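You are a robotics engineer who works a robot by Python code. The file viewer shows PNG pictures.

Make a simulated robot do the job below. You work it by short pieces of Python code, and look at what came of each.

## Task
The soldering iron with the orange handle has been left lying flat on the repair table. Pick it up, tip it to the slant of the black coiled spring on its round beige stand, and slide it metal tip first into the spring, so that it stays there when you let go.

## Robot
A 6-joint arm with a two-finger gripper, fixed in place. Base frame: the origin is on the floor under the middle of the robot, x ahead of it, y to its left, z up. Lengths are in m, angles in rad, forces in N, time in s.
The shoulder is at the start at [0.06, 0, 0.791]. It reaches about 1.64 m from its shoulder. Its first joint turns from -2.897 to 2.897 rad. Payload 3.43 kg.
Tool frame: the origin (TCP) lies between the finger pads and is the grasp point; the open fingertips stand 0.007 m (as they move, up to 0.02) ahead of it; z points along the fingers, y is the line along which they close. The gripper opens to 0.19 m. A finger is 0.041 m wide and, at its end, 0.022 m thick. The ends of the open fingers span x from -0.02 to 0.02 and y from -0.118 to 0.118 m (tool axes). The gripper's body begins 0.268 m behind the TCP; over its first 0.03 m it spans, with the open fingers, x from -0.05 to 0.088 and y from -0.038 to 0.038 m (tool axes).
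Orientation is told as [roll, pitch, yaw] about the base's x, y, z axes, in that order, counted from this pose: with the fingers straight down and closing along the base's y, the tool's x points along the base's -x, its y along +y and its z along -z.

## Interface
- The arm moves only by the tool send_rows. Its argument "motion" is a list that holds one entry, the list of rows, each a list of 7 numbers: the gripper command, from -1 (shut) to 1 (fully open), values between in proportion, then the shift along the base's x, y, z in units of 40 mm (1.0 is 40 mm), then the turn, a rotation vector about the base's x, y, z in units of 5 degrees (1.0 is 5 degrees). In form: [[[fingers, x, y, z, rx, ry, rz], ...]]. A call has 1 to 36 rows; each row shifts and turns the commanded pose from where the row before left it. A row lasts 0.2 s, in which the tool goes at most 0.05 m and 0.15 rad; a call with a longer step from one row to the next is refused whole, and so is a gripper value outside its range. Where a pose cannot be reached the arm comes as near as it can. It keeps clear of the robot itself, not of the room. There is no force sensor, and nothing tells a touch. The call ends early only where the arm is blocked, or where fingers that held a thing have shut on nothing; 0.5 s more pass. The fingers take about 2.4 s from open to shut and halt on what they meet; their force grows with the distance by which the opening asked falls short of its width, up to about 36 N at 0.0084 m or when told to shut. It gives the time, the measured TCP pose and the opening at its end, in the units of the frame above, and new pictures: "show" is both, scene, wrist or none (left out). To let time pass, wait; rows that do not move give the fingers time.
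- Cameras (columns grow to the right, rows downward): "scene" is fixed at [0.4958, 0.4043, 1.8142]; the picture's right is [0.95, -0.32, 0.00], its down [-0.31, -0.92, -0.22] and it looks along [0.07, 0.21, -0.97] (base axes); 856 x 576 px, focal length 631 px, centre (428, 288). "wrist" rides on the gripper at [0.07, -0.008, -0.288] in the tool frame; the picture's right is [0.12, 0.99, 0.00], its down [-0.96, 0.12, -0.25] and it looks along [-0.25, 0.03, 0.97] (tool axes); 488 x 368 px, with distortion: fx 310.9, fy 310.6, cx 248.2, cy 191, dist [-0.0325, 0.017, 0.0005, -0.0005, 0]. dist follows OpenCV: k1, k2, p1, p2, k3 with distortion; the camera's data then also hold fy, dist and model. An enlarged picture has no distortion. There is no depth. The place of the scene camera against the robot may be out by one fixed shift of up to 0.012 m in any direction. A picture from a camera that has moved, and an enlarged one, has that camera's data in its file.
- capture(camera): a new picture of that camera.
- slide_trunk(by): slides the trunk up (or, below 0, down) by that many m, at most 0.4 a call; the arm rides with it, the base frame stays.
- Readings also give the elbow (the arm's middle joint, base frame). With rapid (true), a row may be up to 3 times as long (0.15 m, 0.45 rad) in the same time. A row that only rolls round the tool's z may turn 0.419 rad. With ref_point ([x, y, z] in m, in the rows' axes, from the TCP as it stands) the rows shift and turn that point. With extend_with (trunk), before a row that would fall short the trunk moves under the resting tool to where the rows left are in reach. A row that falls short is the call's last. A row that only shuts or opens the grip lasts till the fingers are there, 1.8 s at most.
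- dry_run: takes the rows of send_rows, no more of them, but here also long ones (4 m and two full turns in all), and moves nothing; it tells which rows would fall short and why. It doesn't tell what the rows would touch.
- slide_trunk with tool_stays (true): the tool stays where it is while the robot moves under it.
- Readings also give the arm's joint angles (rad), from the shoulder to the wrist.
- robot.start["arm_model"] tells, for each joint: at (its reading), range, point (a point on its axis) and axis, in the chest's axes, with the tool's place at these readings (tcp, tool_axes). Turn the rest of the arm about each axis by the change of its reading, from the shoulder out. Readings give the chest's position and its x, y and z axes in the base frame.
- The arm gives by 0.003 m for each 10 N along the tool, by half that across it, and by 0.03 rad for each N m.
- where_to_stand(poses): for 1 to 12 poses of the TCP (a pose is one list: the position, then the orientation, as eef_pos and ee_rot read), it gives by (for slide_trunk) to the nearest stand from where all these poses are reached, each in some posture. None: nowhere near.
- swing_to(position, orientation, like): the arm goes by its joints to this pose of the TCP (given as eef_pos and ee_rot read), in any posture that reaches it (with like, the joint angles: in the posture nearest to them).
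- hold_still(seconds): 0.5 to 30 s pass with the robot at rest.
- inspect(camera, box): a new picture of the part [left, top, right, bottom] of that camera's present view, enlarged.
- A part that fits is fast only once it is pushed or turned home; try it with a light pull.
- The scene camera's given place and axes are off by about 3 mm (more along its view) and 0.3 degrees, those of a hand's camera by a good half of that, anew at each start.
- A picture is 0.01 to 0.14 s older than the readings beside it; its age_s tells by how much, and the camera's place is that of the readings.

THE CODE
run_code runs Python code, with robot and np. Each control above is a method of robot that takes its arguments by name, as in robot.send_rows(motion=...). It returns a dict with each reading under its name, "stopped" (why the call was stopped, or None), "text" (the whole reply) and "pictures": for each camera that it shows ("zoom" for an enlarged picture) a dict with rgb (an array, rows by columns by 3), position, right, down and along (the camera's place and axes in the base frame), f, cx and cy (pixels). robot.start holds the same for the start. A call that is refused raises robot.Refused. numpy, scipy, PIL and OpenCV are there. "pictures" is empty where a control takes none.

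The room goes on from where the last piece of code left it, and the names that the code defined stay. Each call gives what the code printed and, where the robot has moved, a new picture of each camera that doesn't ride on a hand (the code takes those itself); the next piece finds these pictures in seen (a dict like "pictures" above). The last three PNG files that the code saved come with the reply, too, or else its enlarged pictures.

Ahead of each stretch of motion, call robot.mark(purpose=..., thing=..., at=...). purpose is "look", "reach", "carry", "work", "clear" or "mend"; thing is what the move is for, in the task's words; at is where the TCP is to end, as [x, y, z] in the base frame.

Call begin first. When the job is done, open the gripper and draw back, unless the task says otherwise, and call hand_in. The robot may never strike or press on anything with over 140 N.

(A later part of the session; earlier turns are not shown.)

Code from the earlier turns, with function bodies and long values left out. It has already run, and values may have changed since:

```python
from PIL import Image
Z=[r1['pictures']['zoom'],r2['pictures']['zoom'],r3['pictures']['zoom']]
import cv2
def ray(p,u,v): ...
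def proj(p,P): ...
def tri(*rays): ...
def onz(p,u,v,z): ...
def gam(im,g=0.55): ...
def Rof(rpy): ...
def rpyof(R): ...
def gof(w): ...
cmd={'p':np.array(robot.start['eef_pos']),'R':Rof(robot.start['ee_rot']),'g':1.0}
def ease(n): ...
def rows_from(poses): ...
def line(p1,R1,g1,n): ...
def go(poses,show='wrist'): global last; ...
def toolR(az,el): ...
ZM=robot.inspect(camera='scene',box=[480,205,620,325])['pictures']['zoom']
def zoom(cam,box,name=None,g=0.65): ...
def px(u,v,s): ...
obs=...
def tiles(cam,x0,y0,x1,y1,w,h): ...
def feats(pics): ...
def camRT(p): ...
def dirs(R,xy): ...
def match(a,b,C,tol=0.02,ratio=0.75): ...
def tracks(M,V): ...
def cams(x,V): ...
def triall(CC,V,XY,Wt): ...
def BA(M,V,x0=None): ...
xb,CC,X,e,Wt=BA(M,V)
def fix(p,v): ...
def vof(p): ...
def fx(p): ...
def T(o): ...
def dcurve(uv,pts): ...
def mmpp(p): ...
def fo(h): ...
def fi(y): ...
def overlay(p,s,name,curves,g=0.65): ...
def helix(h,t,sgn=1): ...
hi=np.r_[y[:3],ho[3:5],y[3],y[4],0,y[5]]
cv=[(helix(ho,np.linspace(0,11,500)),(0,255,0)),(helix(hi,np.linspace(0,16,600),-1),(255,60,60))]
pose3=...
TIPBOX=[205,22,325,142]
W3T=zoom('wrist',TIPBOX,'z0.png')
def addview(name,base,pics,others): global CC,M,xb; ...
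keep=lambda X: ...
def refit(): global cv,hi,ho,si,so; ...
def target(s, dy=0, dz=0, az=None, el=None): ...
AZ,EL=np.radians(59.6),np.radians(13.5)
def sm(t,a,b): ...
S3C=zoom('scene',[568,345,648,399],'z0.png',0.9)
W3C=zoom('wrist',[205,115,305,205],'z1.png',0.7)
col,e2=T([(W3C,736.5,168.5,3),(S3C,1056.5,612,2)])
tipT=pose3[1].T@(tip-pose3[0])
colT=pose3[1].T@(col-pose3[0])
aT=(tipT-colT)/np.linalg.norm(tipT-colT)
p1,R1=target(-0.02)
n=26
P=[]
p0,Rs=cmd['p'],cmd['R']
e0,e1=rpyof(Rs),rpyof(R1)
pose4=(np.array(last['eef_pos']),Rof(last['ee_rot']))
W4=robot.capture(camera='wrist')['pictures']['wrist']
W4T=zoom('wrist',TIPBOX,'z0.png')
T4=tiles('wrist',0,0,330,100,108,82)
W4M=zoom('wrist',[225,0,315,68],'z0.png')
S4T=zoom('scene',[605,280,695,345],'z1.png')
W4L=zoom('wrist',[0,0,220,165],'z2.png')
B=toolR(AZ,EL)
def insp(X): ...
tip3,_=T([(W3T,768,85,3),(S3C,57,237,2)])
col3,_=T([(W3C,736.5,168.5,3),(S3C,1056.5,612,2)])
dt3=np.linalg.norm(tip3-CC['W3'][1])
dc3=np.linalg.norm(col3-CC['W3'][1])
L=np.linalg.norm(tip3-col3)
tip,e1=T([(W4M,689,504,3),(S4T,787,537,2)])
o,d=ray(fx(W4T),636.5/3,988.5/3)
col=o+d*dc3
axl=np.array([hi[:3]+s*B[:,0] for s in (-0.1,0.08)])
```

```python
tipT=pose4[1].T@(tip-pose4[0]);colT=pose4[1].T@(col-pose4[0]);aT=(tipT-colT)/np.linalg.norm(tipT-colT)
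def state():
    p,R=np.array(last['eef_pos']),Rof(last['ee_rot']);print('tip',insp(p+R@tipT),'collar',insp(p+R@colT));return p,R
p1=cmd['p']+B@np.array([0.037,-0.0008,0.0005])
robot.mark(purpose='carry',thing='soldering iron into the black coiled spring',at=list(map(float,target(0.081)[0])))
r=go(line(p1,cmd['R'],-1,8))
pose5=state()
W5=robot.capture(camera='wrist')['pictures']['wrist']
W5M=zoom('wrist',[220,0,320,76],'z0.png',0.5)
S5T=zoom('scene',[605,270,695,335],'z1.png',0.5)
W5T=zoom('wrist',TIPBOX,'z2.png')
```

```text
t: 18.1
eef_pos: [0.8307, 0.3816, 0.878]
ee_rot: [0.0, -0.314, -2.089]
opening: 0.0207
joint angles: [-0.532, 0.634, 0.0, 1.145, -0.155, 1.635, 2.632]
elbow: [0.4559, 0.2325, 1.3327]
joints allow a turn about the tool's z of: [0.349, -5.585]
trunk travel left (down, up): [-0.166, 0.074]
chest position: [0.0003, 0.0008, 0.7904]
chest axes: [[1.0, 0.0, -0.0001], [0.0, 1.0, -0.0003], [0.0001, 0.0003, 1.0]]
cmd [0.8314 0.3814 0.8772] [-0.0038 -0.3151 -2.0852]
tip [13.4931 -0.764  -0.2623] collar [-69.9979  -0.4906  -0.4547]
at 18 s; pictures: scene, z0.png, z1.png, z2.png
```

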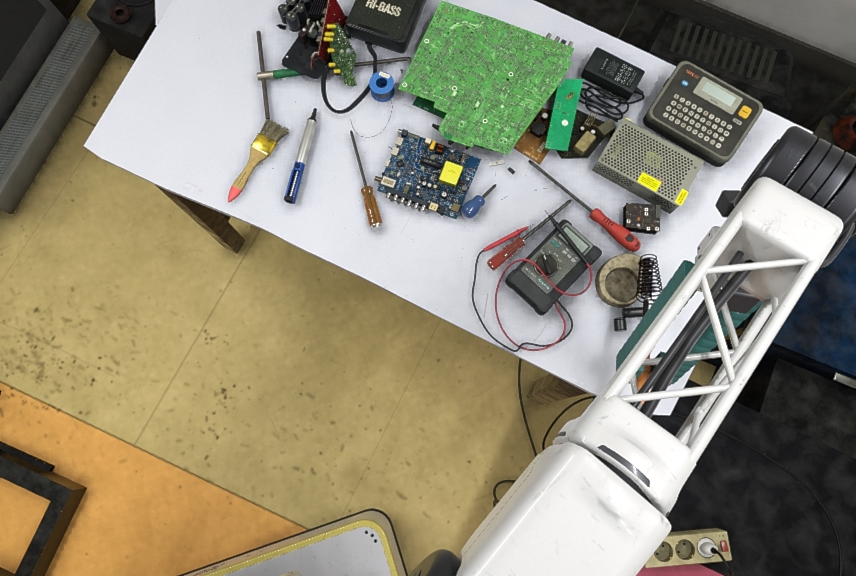

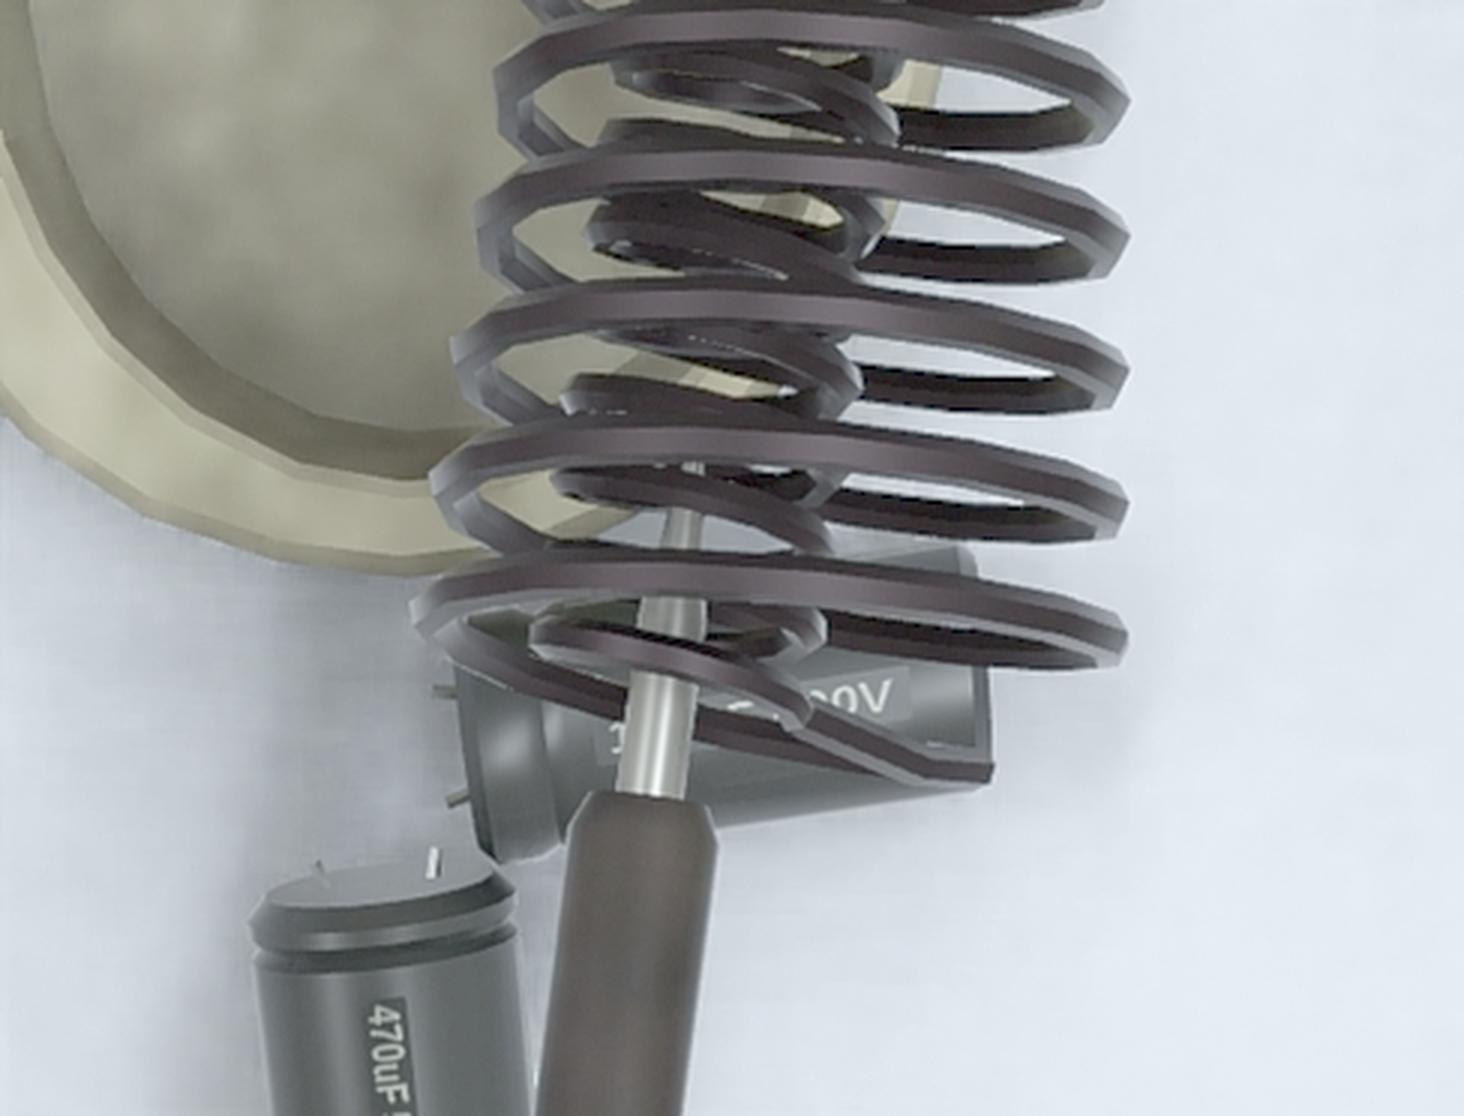

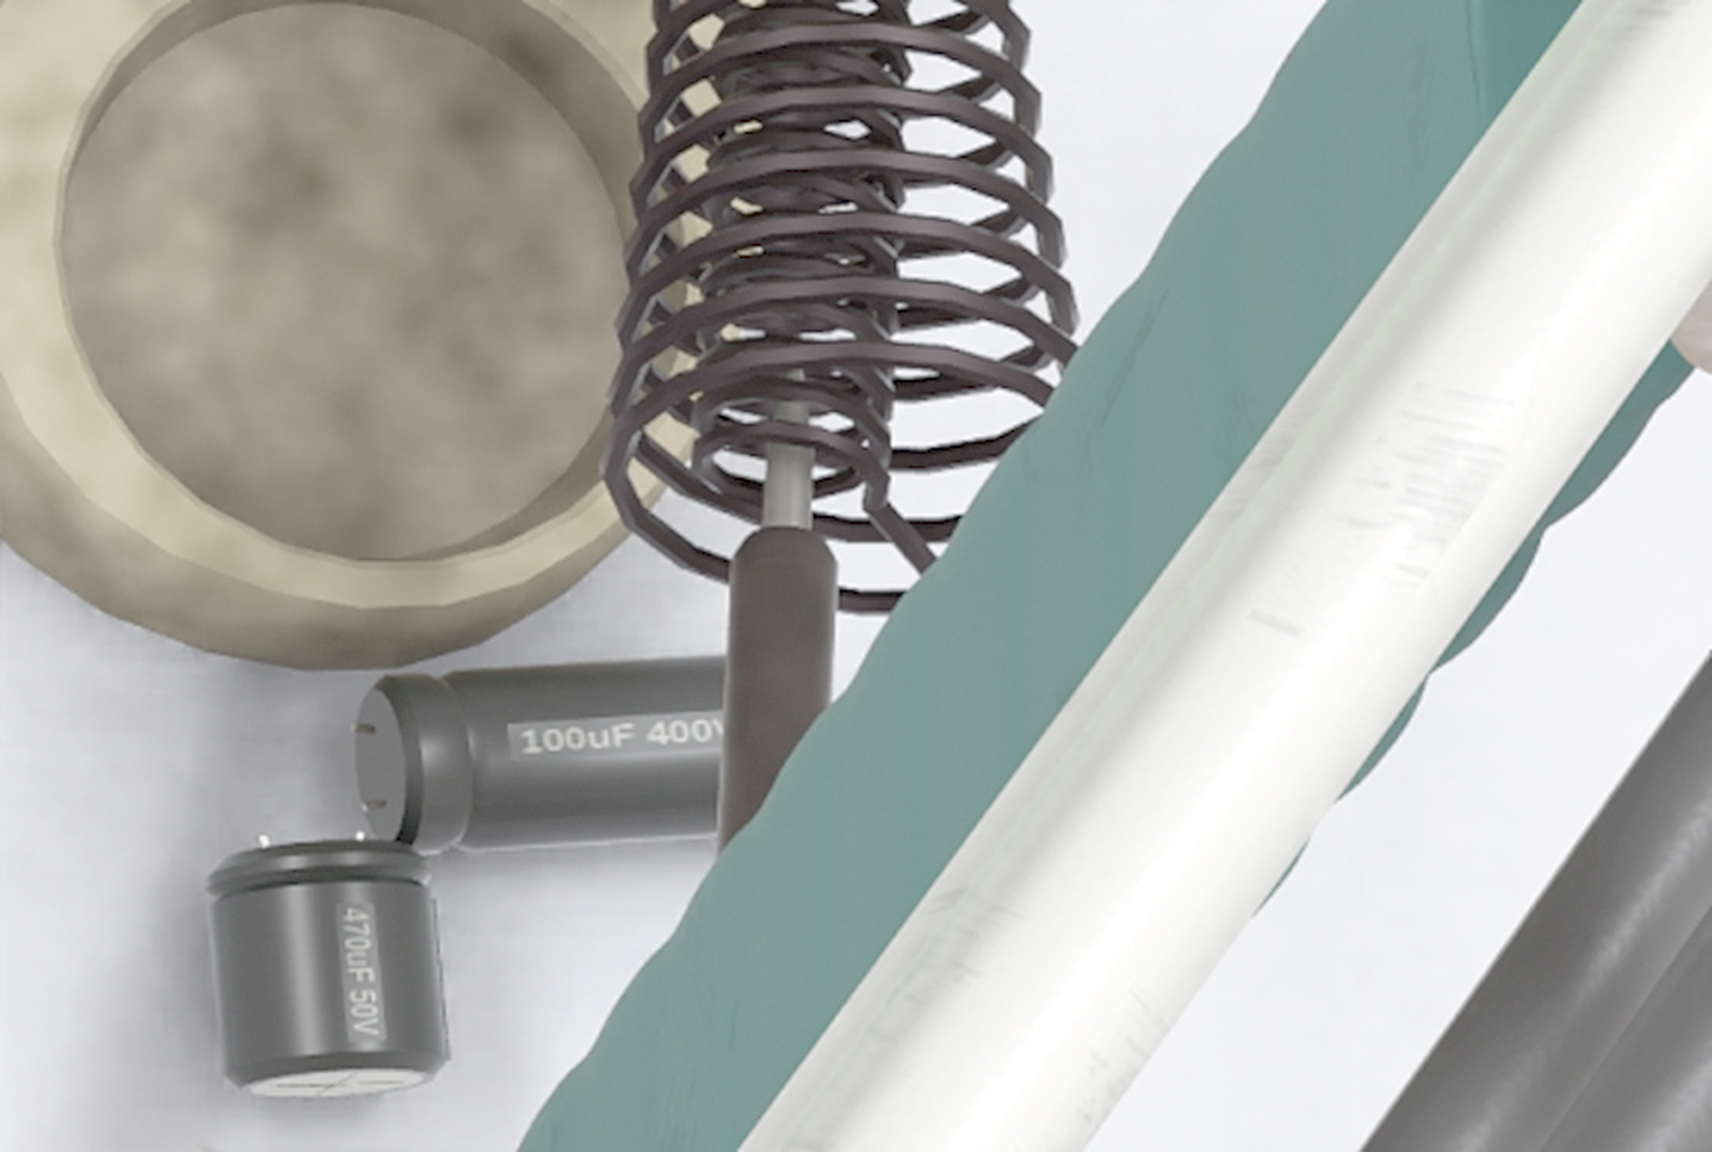

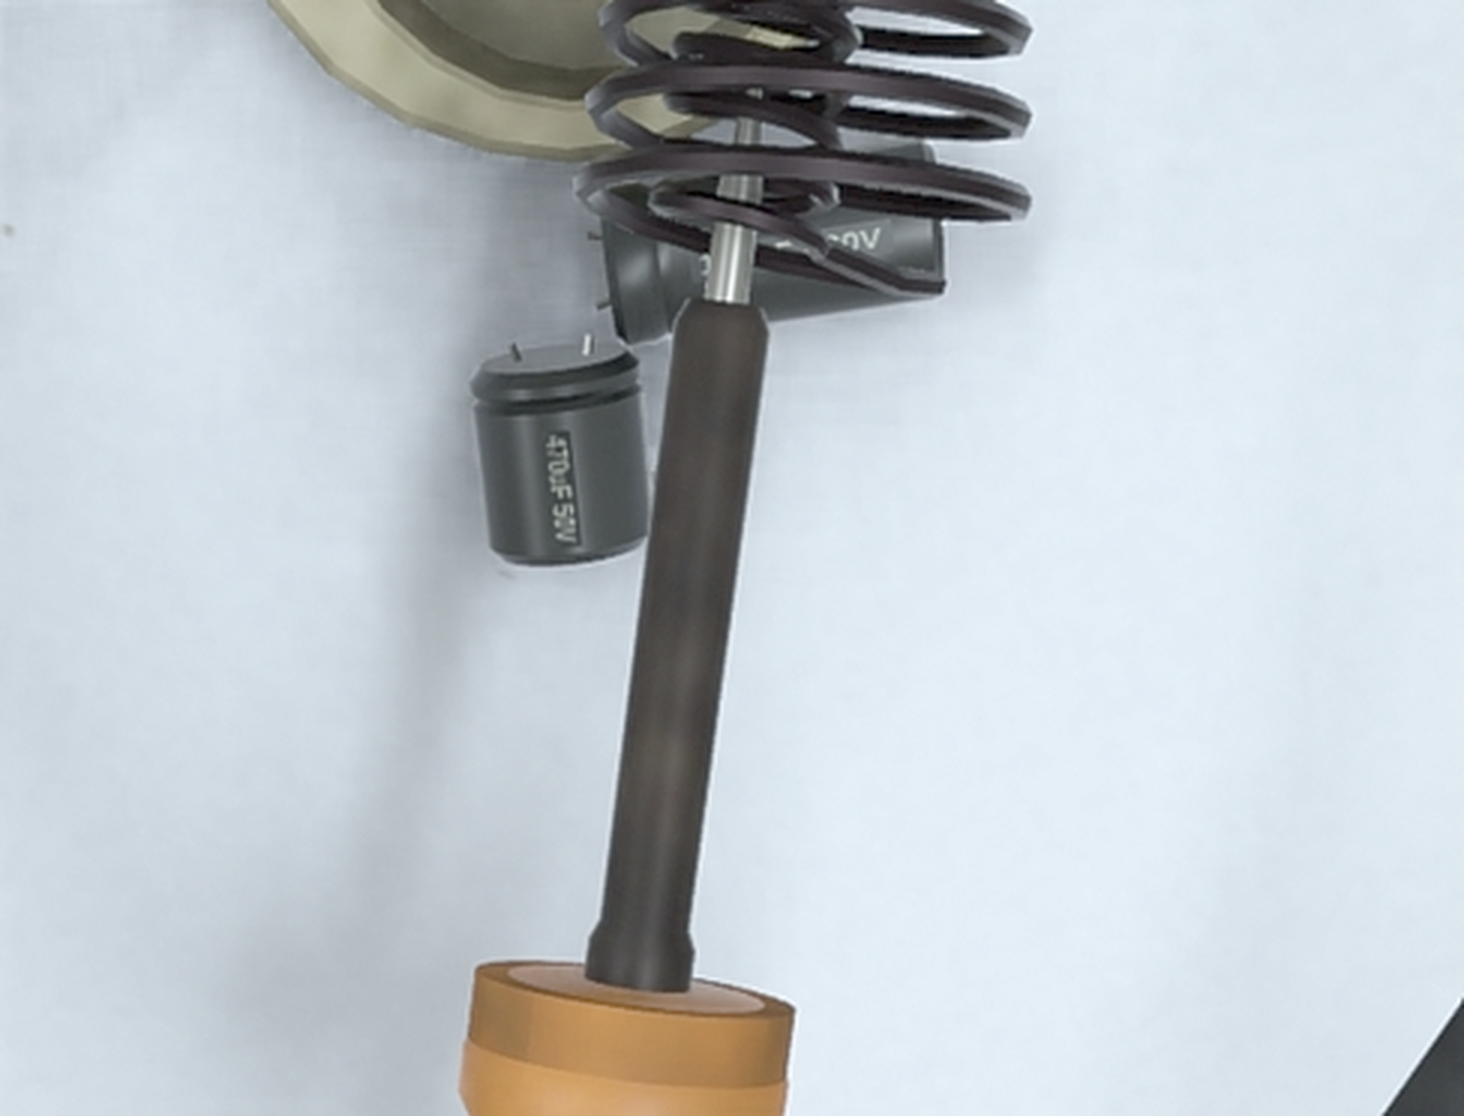

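```python
p1=cmd['p']+B@np.array([0.050,0.0004,0.0002])
r=go(line(p1,cmd['R'],-1,12))
pose6=state()
W6=robot.capture(camera='wrist')['pictures']['wrist']
W6M=zoom('wrist',[215,0,335,90],'z0.png',0.5)
S6T=zoom('scene',[585,240,685,340],'z1.png',0.6)
W6T=zoom('wrist',TIPBOX,'z2.png')
def shift(a,b,box):
    x0,y0,x1,y1=box;f=lambda p:cv2.cvtColor(p['rgb'],cv2.COLOR_RGB2GRAY)[y0:y1,x0:x1].astype(np.float32)
    return cv2.phaseCorrelate(f(a),f(b),cv2.createHanningWindow((x1-x0,y1-y0),cv2.CV_32F))
print('stand shift px',shift(Z[1],S6T,(200,70,440,330)))
```

```text
t: 20.8
eef_pos: [0.8581, 0.4226, 0.8661]
ee_rot: [0.0, -0.314, -2.089]
opening: 0.0207
joint angles: [-0.555, 0.714, 0.0, 1.016, -0.148, 1.688, 2.648]
elbow: [0.4835, 0.2652, 1.292]
joints allow a turn about the tool's z of: [0.349, -5.585]
trunk travel left (down, up): [-0.166, 0.074]
chest position: [0.0003, 0.0008, 0.7904]
chest axes: [[1.0, 0.0, -0.0001], [0.0, 1.0, -0.0003], [0.0001, 0.0003, 1.0]]
cmd [0.8564 0.4231 0.8654] [-0.0038 -0.3151 -2.0852]
tip [64.1393  2.1215 -0.1832] collar [-19.3517   2.3949  -0.3756]
stand shift px ((-0.005858476812846902, 0.06735327276678049), 0.9250209725344622)
at 21 s; pictures: scene, z0.png, z1.png, z2.png
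```

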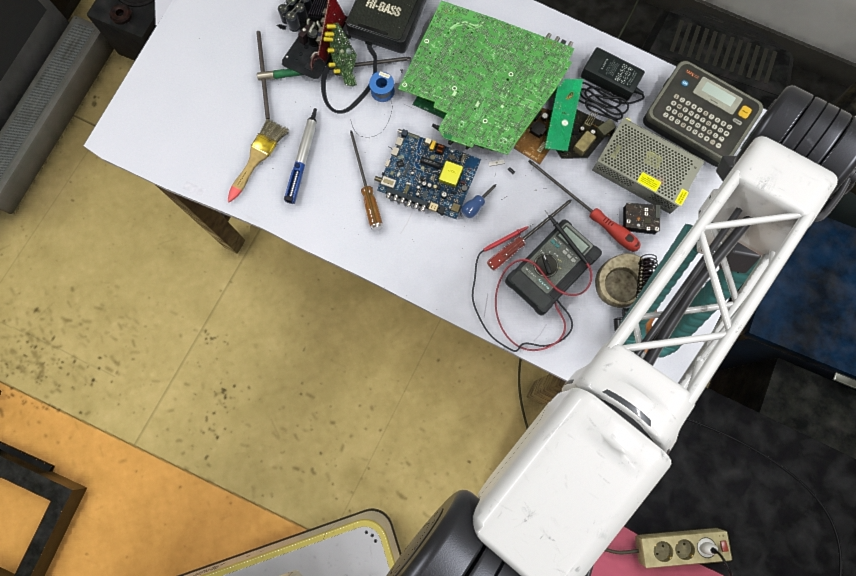

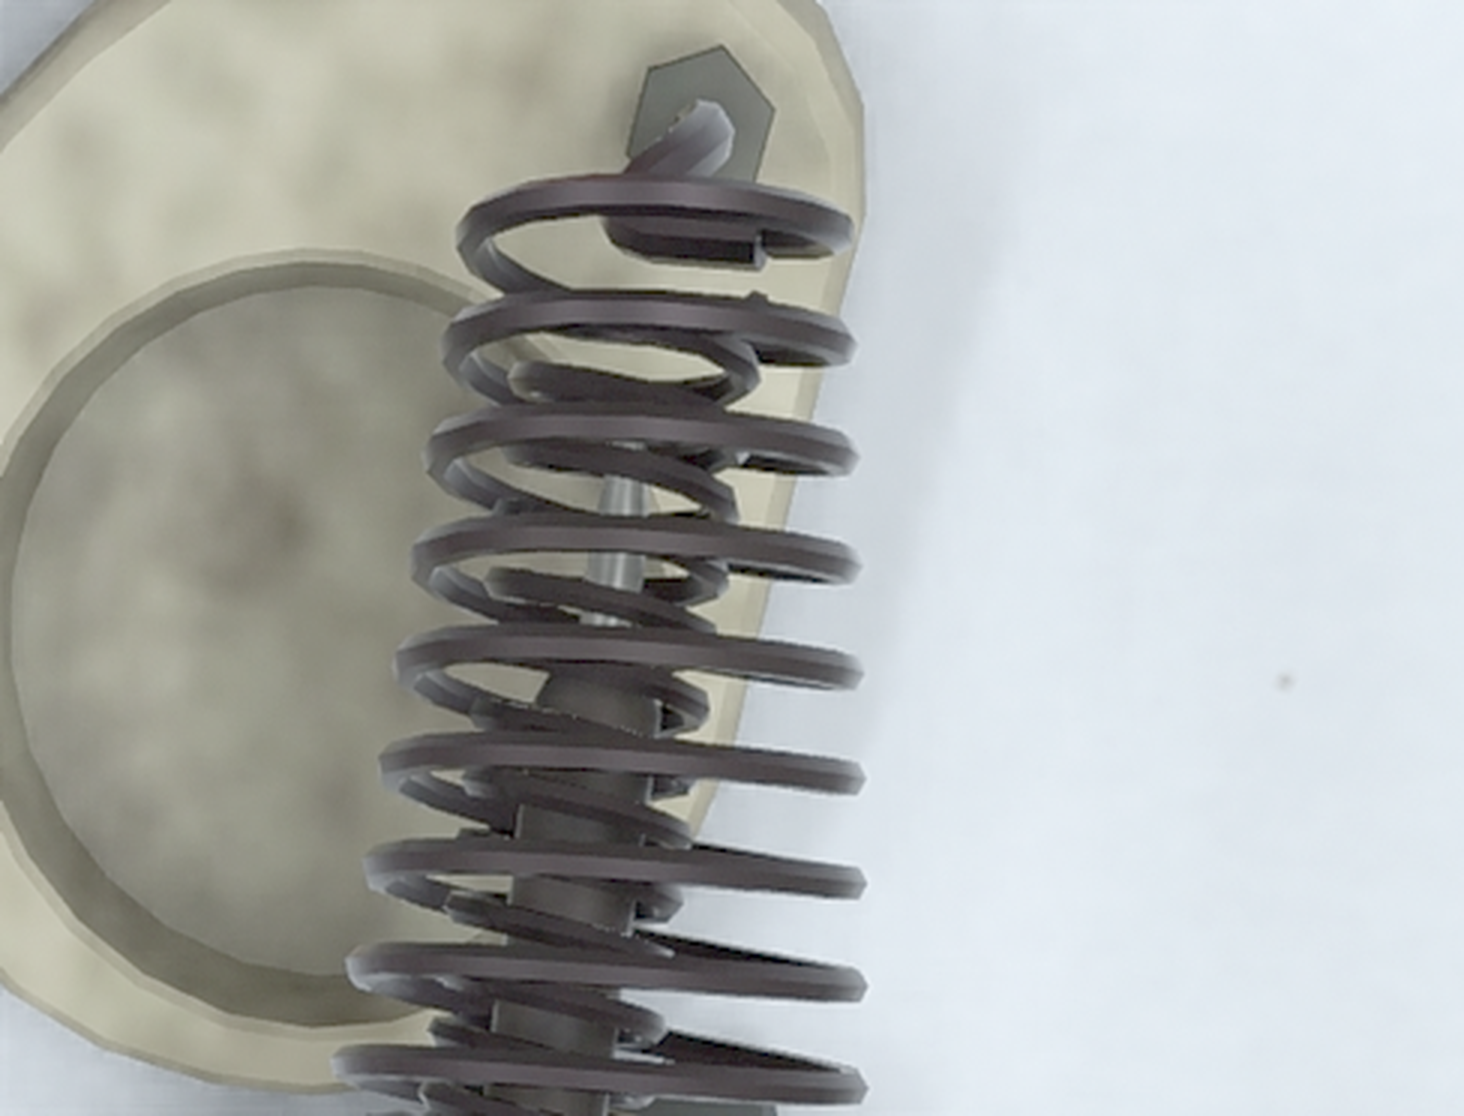

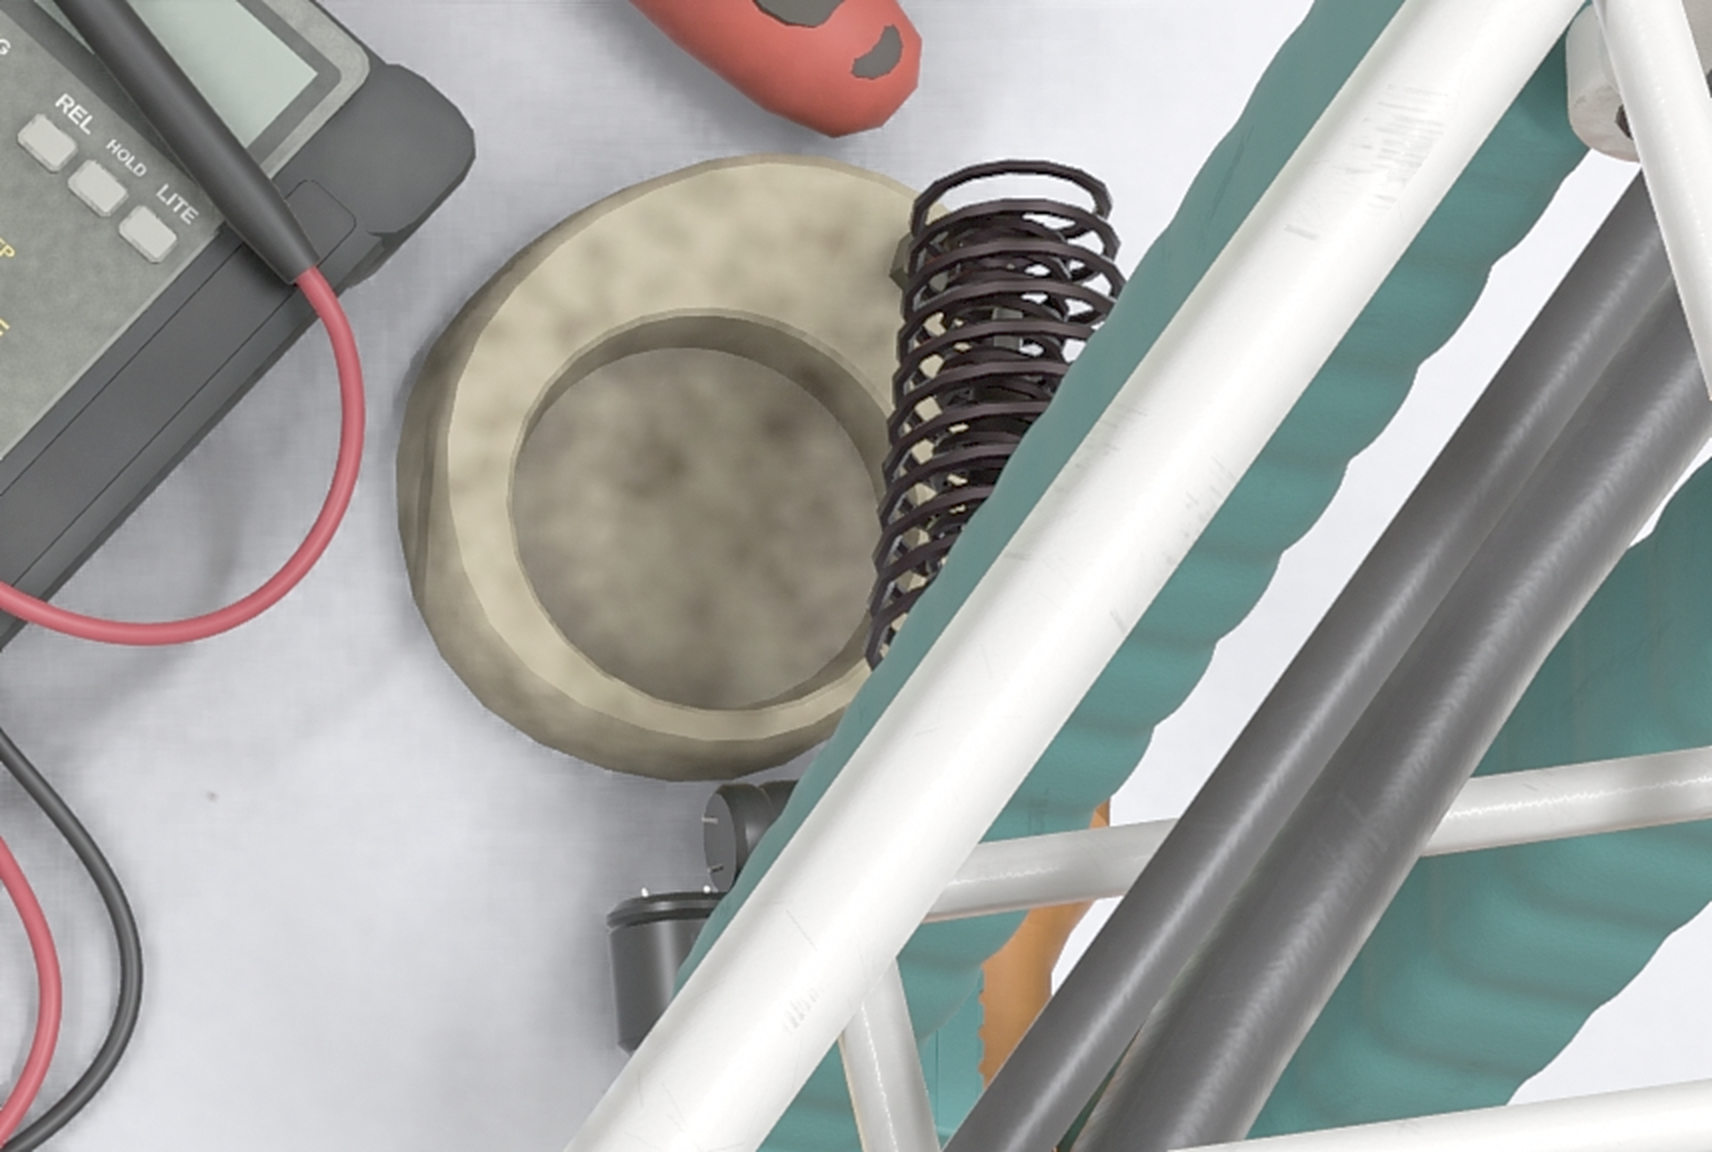

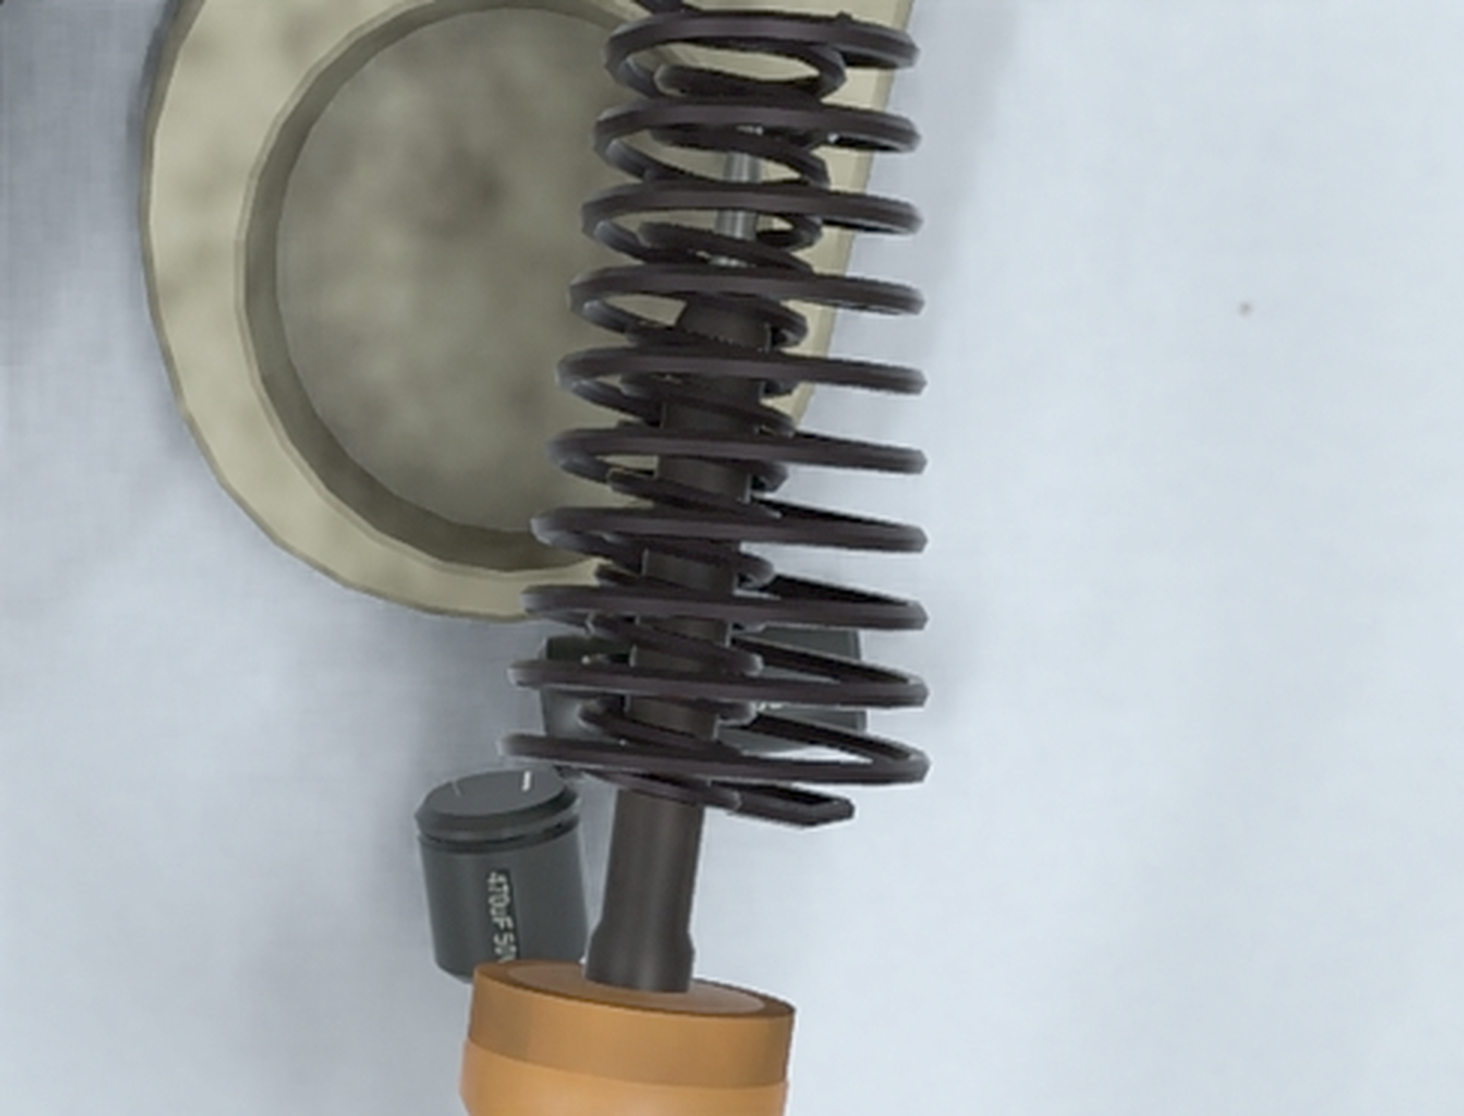

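```python
p1=cmd['p']+B@np.array([0.0175,-0.0002,0.0005])
r=go(line(p1,cmd['R'],-1,7))
pose7=state()
W7=robot.capture(camera='wrist')['pictures']['wrist']
Image.fromarray(W7['rgb']).resize((1464,1104),Image.LANCZOS).save('w0.png')
S7T=zoom('scene',[585,240,685,340],'z1.png',0.6)
W7T=zoom('wrist',TIPBOX,'z2.png')
print('stand shift px',shift(Z[1],S7T,(190,70,400,300)))
```

```text
t: 22.5
eef_pos: [0.8662, 0.4373, 0.8599]
ee_rot: [0.0, -0.314, -2.089]
opening: 0.0207
joint angles: [-0.564, 0.742, 0.0, 0.969, -0.148, 1.709, 2.653]
elbow: [0.4939, 0.2719, 1.2801]
joints allow a turn about the tool's z of: [0.349, -5.585]
trunk travel left (down, up): [-0.166, 0.074]
chest position: [0.0003, 0.0008, 0.7904]
chest axes: [[1.0, 0.0, -0.0002], [0.0, 1.0, -0.0004], [0.0002, 0.0004, 1.0]]
cmd [0.8648 0.4378 0.8608] [-0.0038 -0.3151 -2.0852]
tip [81.9009  1.6691  1.9287] collar [-1.5901  1.9426  1.7363]
stand shift px ((0.04630325599860896, 0.04561598819340418), 0.9023203138951902)
at 23 s; pictures: scene, w0.png, z1.png, z2.png
```

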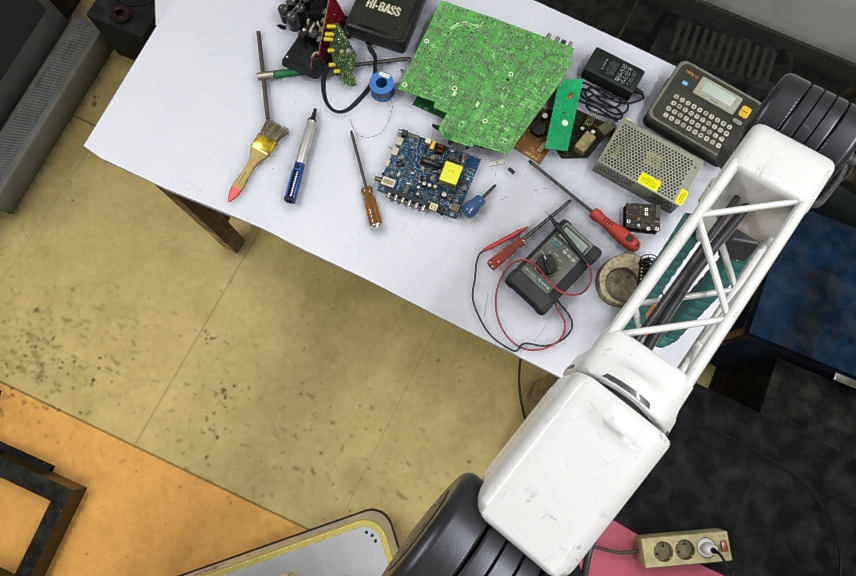

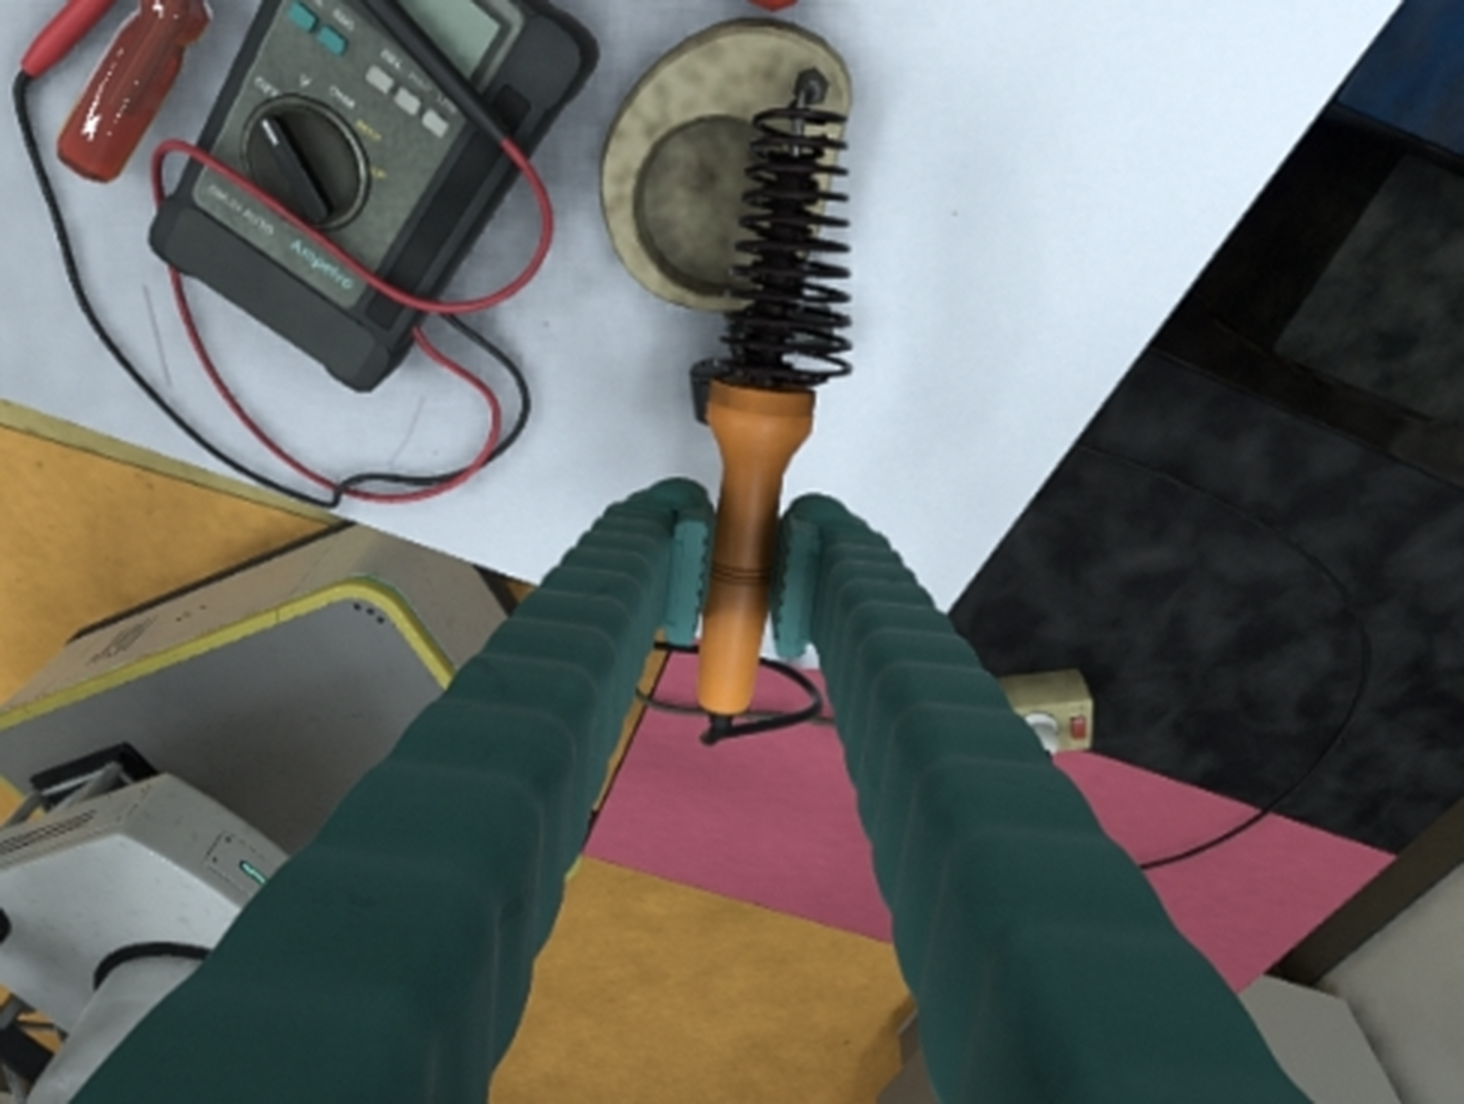

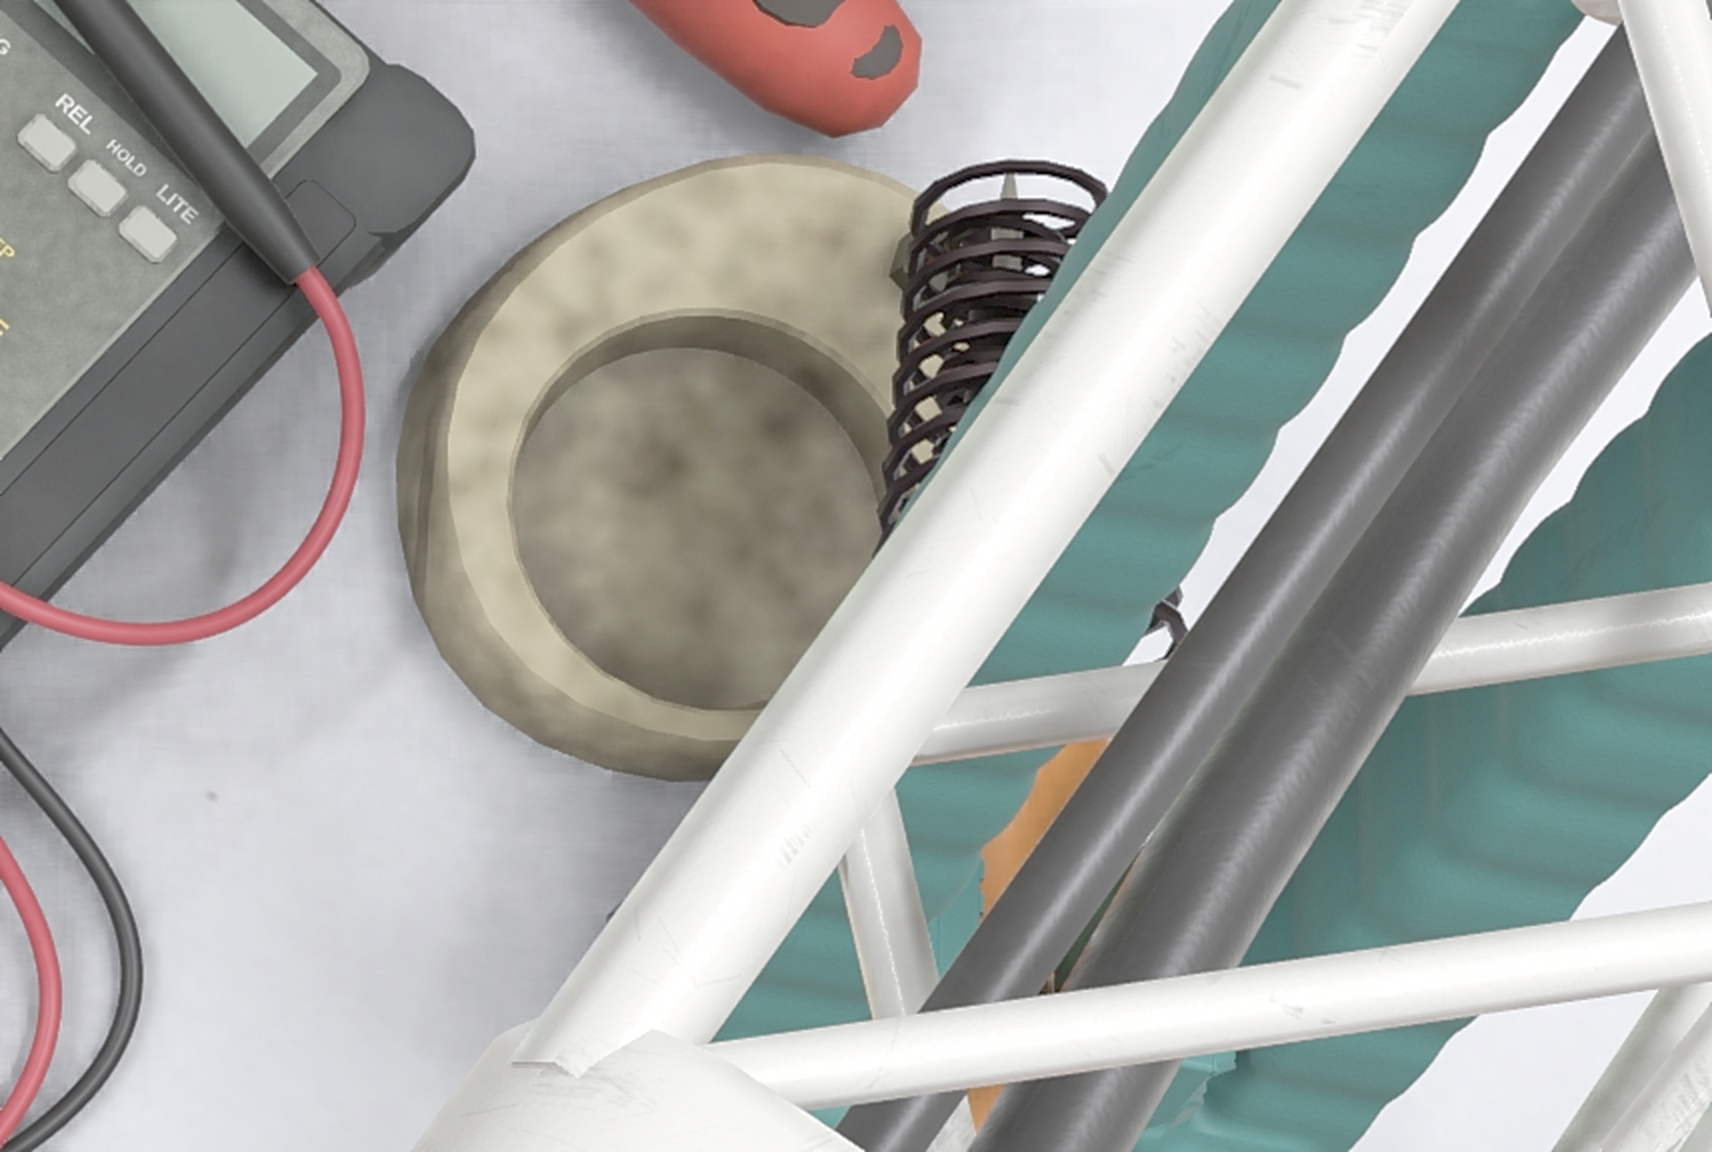

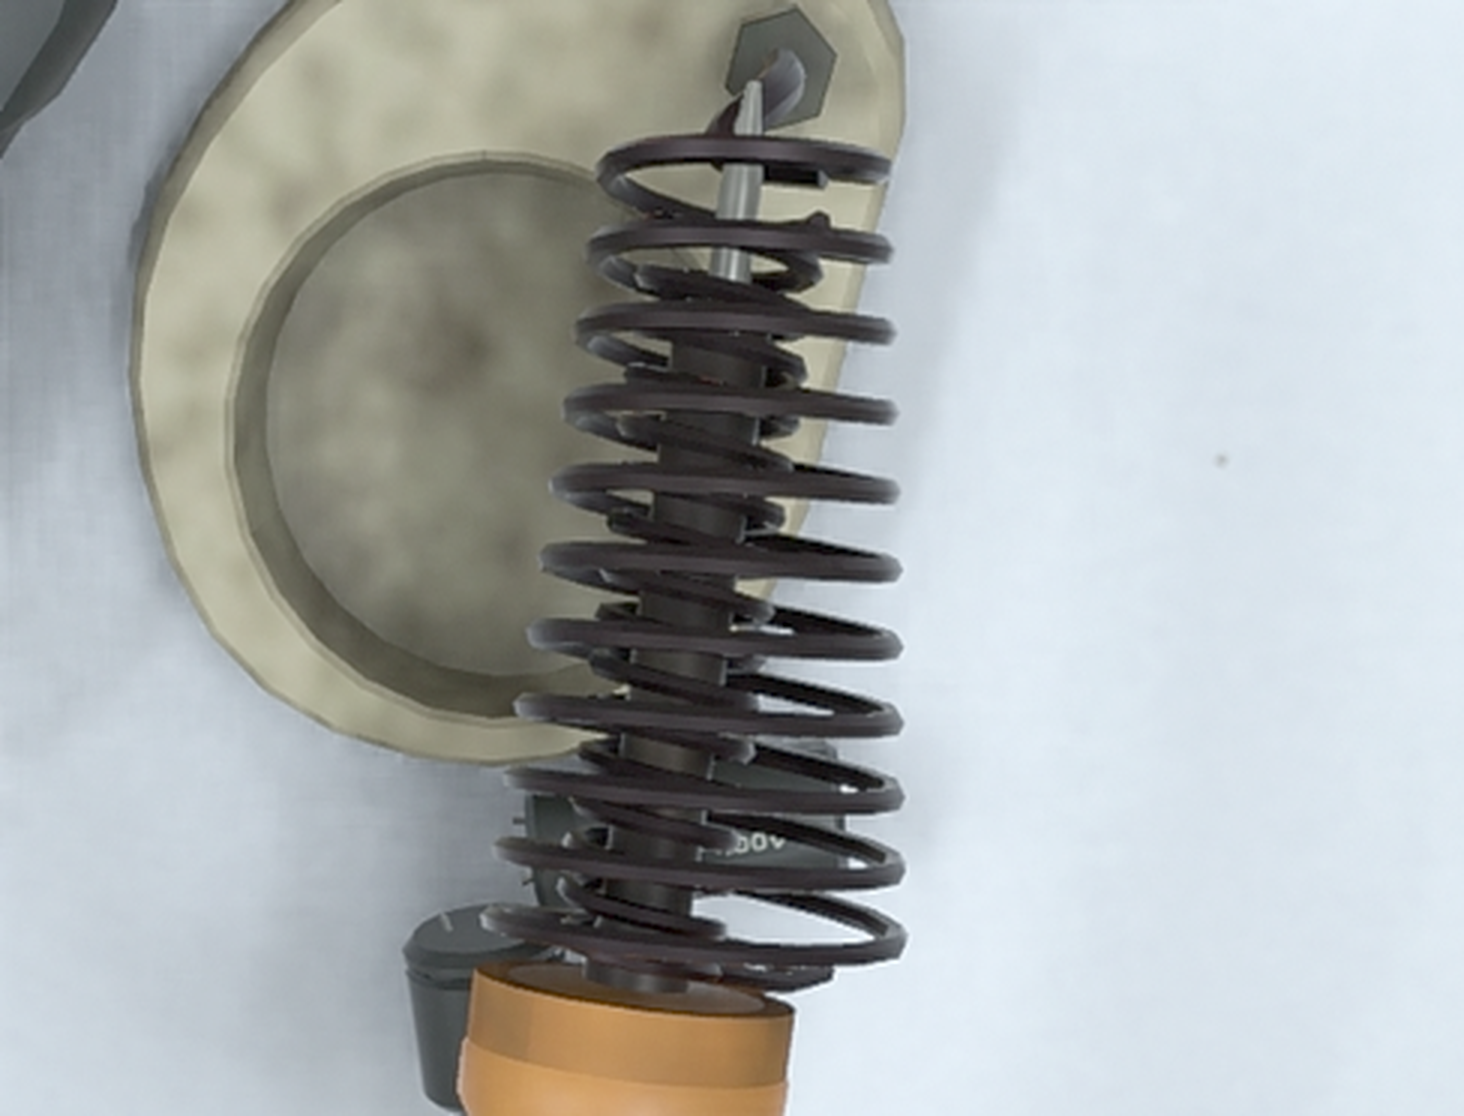

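```python
pclear=cmd['p']+np.array([-0.01,-0.06,0.15])
robot.mark(purpose='clear',thing='soldering iron in the spring',at=list(map(float,pclear)))
r=go([(cmd['p'],cmd['R'],gof(w)) for w in (0.028,0.055)])
W8=robot.capture(camera='wrist')['pictures']['wrist']
Image.fromarray(W8['rgb']).resize((1464,1104),Image.LANCZOS).save('w0.png')
S8T=zoom('scene',[585,240,685,340],'z1.png',0.6)
W8T=zoom('wrist',TIPBOX,'z2.png')
print('stand shift px',shift(Z[1],S8T,(190,70,400,300)))
```

```text
t: 24.2
eef_pos: [0.8661, 0.4369, 0.8602]
ee_rot: [0.0, -0.314, -2.089]
opening: 0.0553
joint angles: [-0.564, 0.742, 0.0, 0.969, -0.148, 1.709, 2.651]
elbow: [0.4939, 0.2719, 1.2801]
joints allow a turn about the tool's z of: [0.349, -5.585]
trunk travel left (down, up): [-0.166, 0.074]
chest position: [0.0003, 0.0008, 0.7904]
chest axes: [[1.0, 0.0, -0.0001], [0.0, 1.0, -0.0003], [0.0001, 0.0003, 1.0]]
cmd [0.8648 0.4378 0.8608] [-0.0038 -0.3151 -2.0852]
stand shift px ((0.07733974460468573, 0.12181305113951169), 0.8892352908113856)
at 24 s; pictures: scene, w0.png, z1.png, z2.png
```

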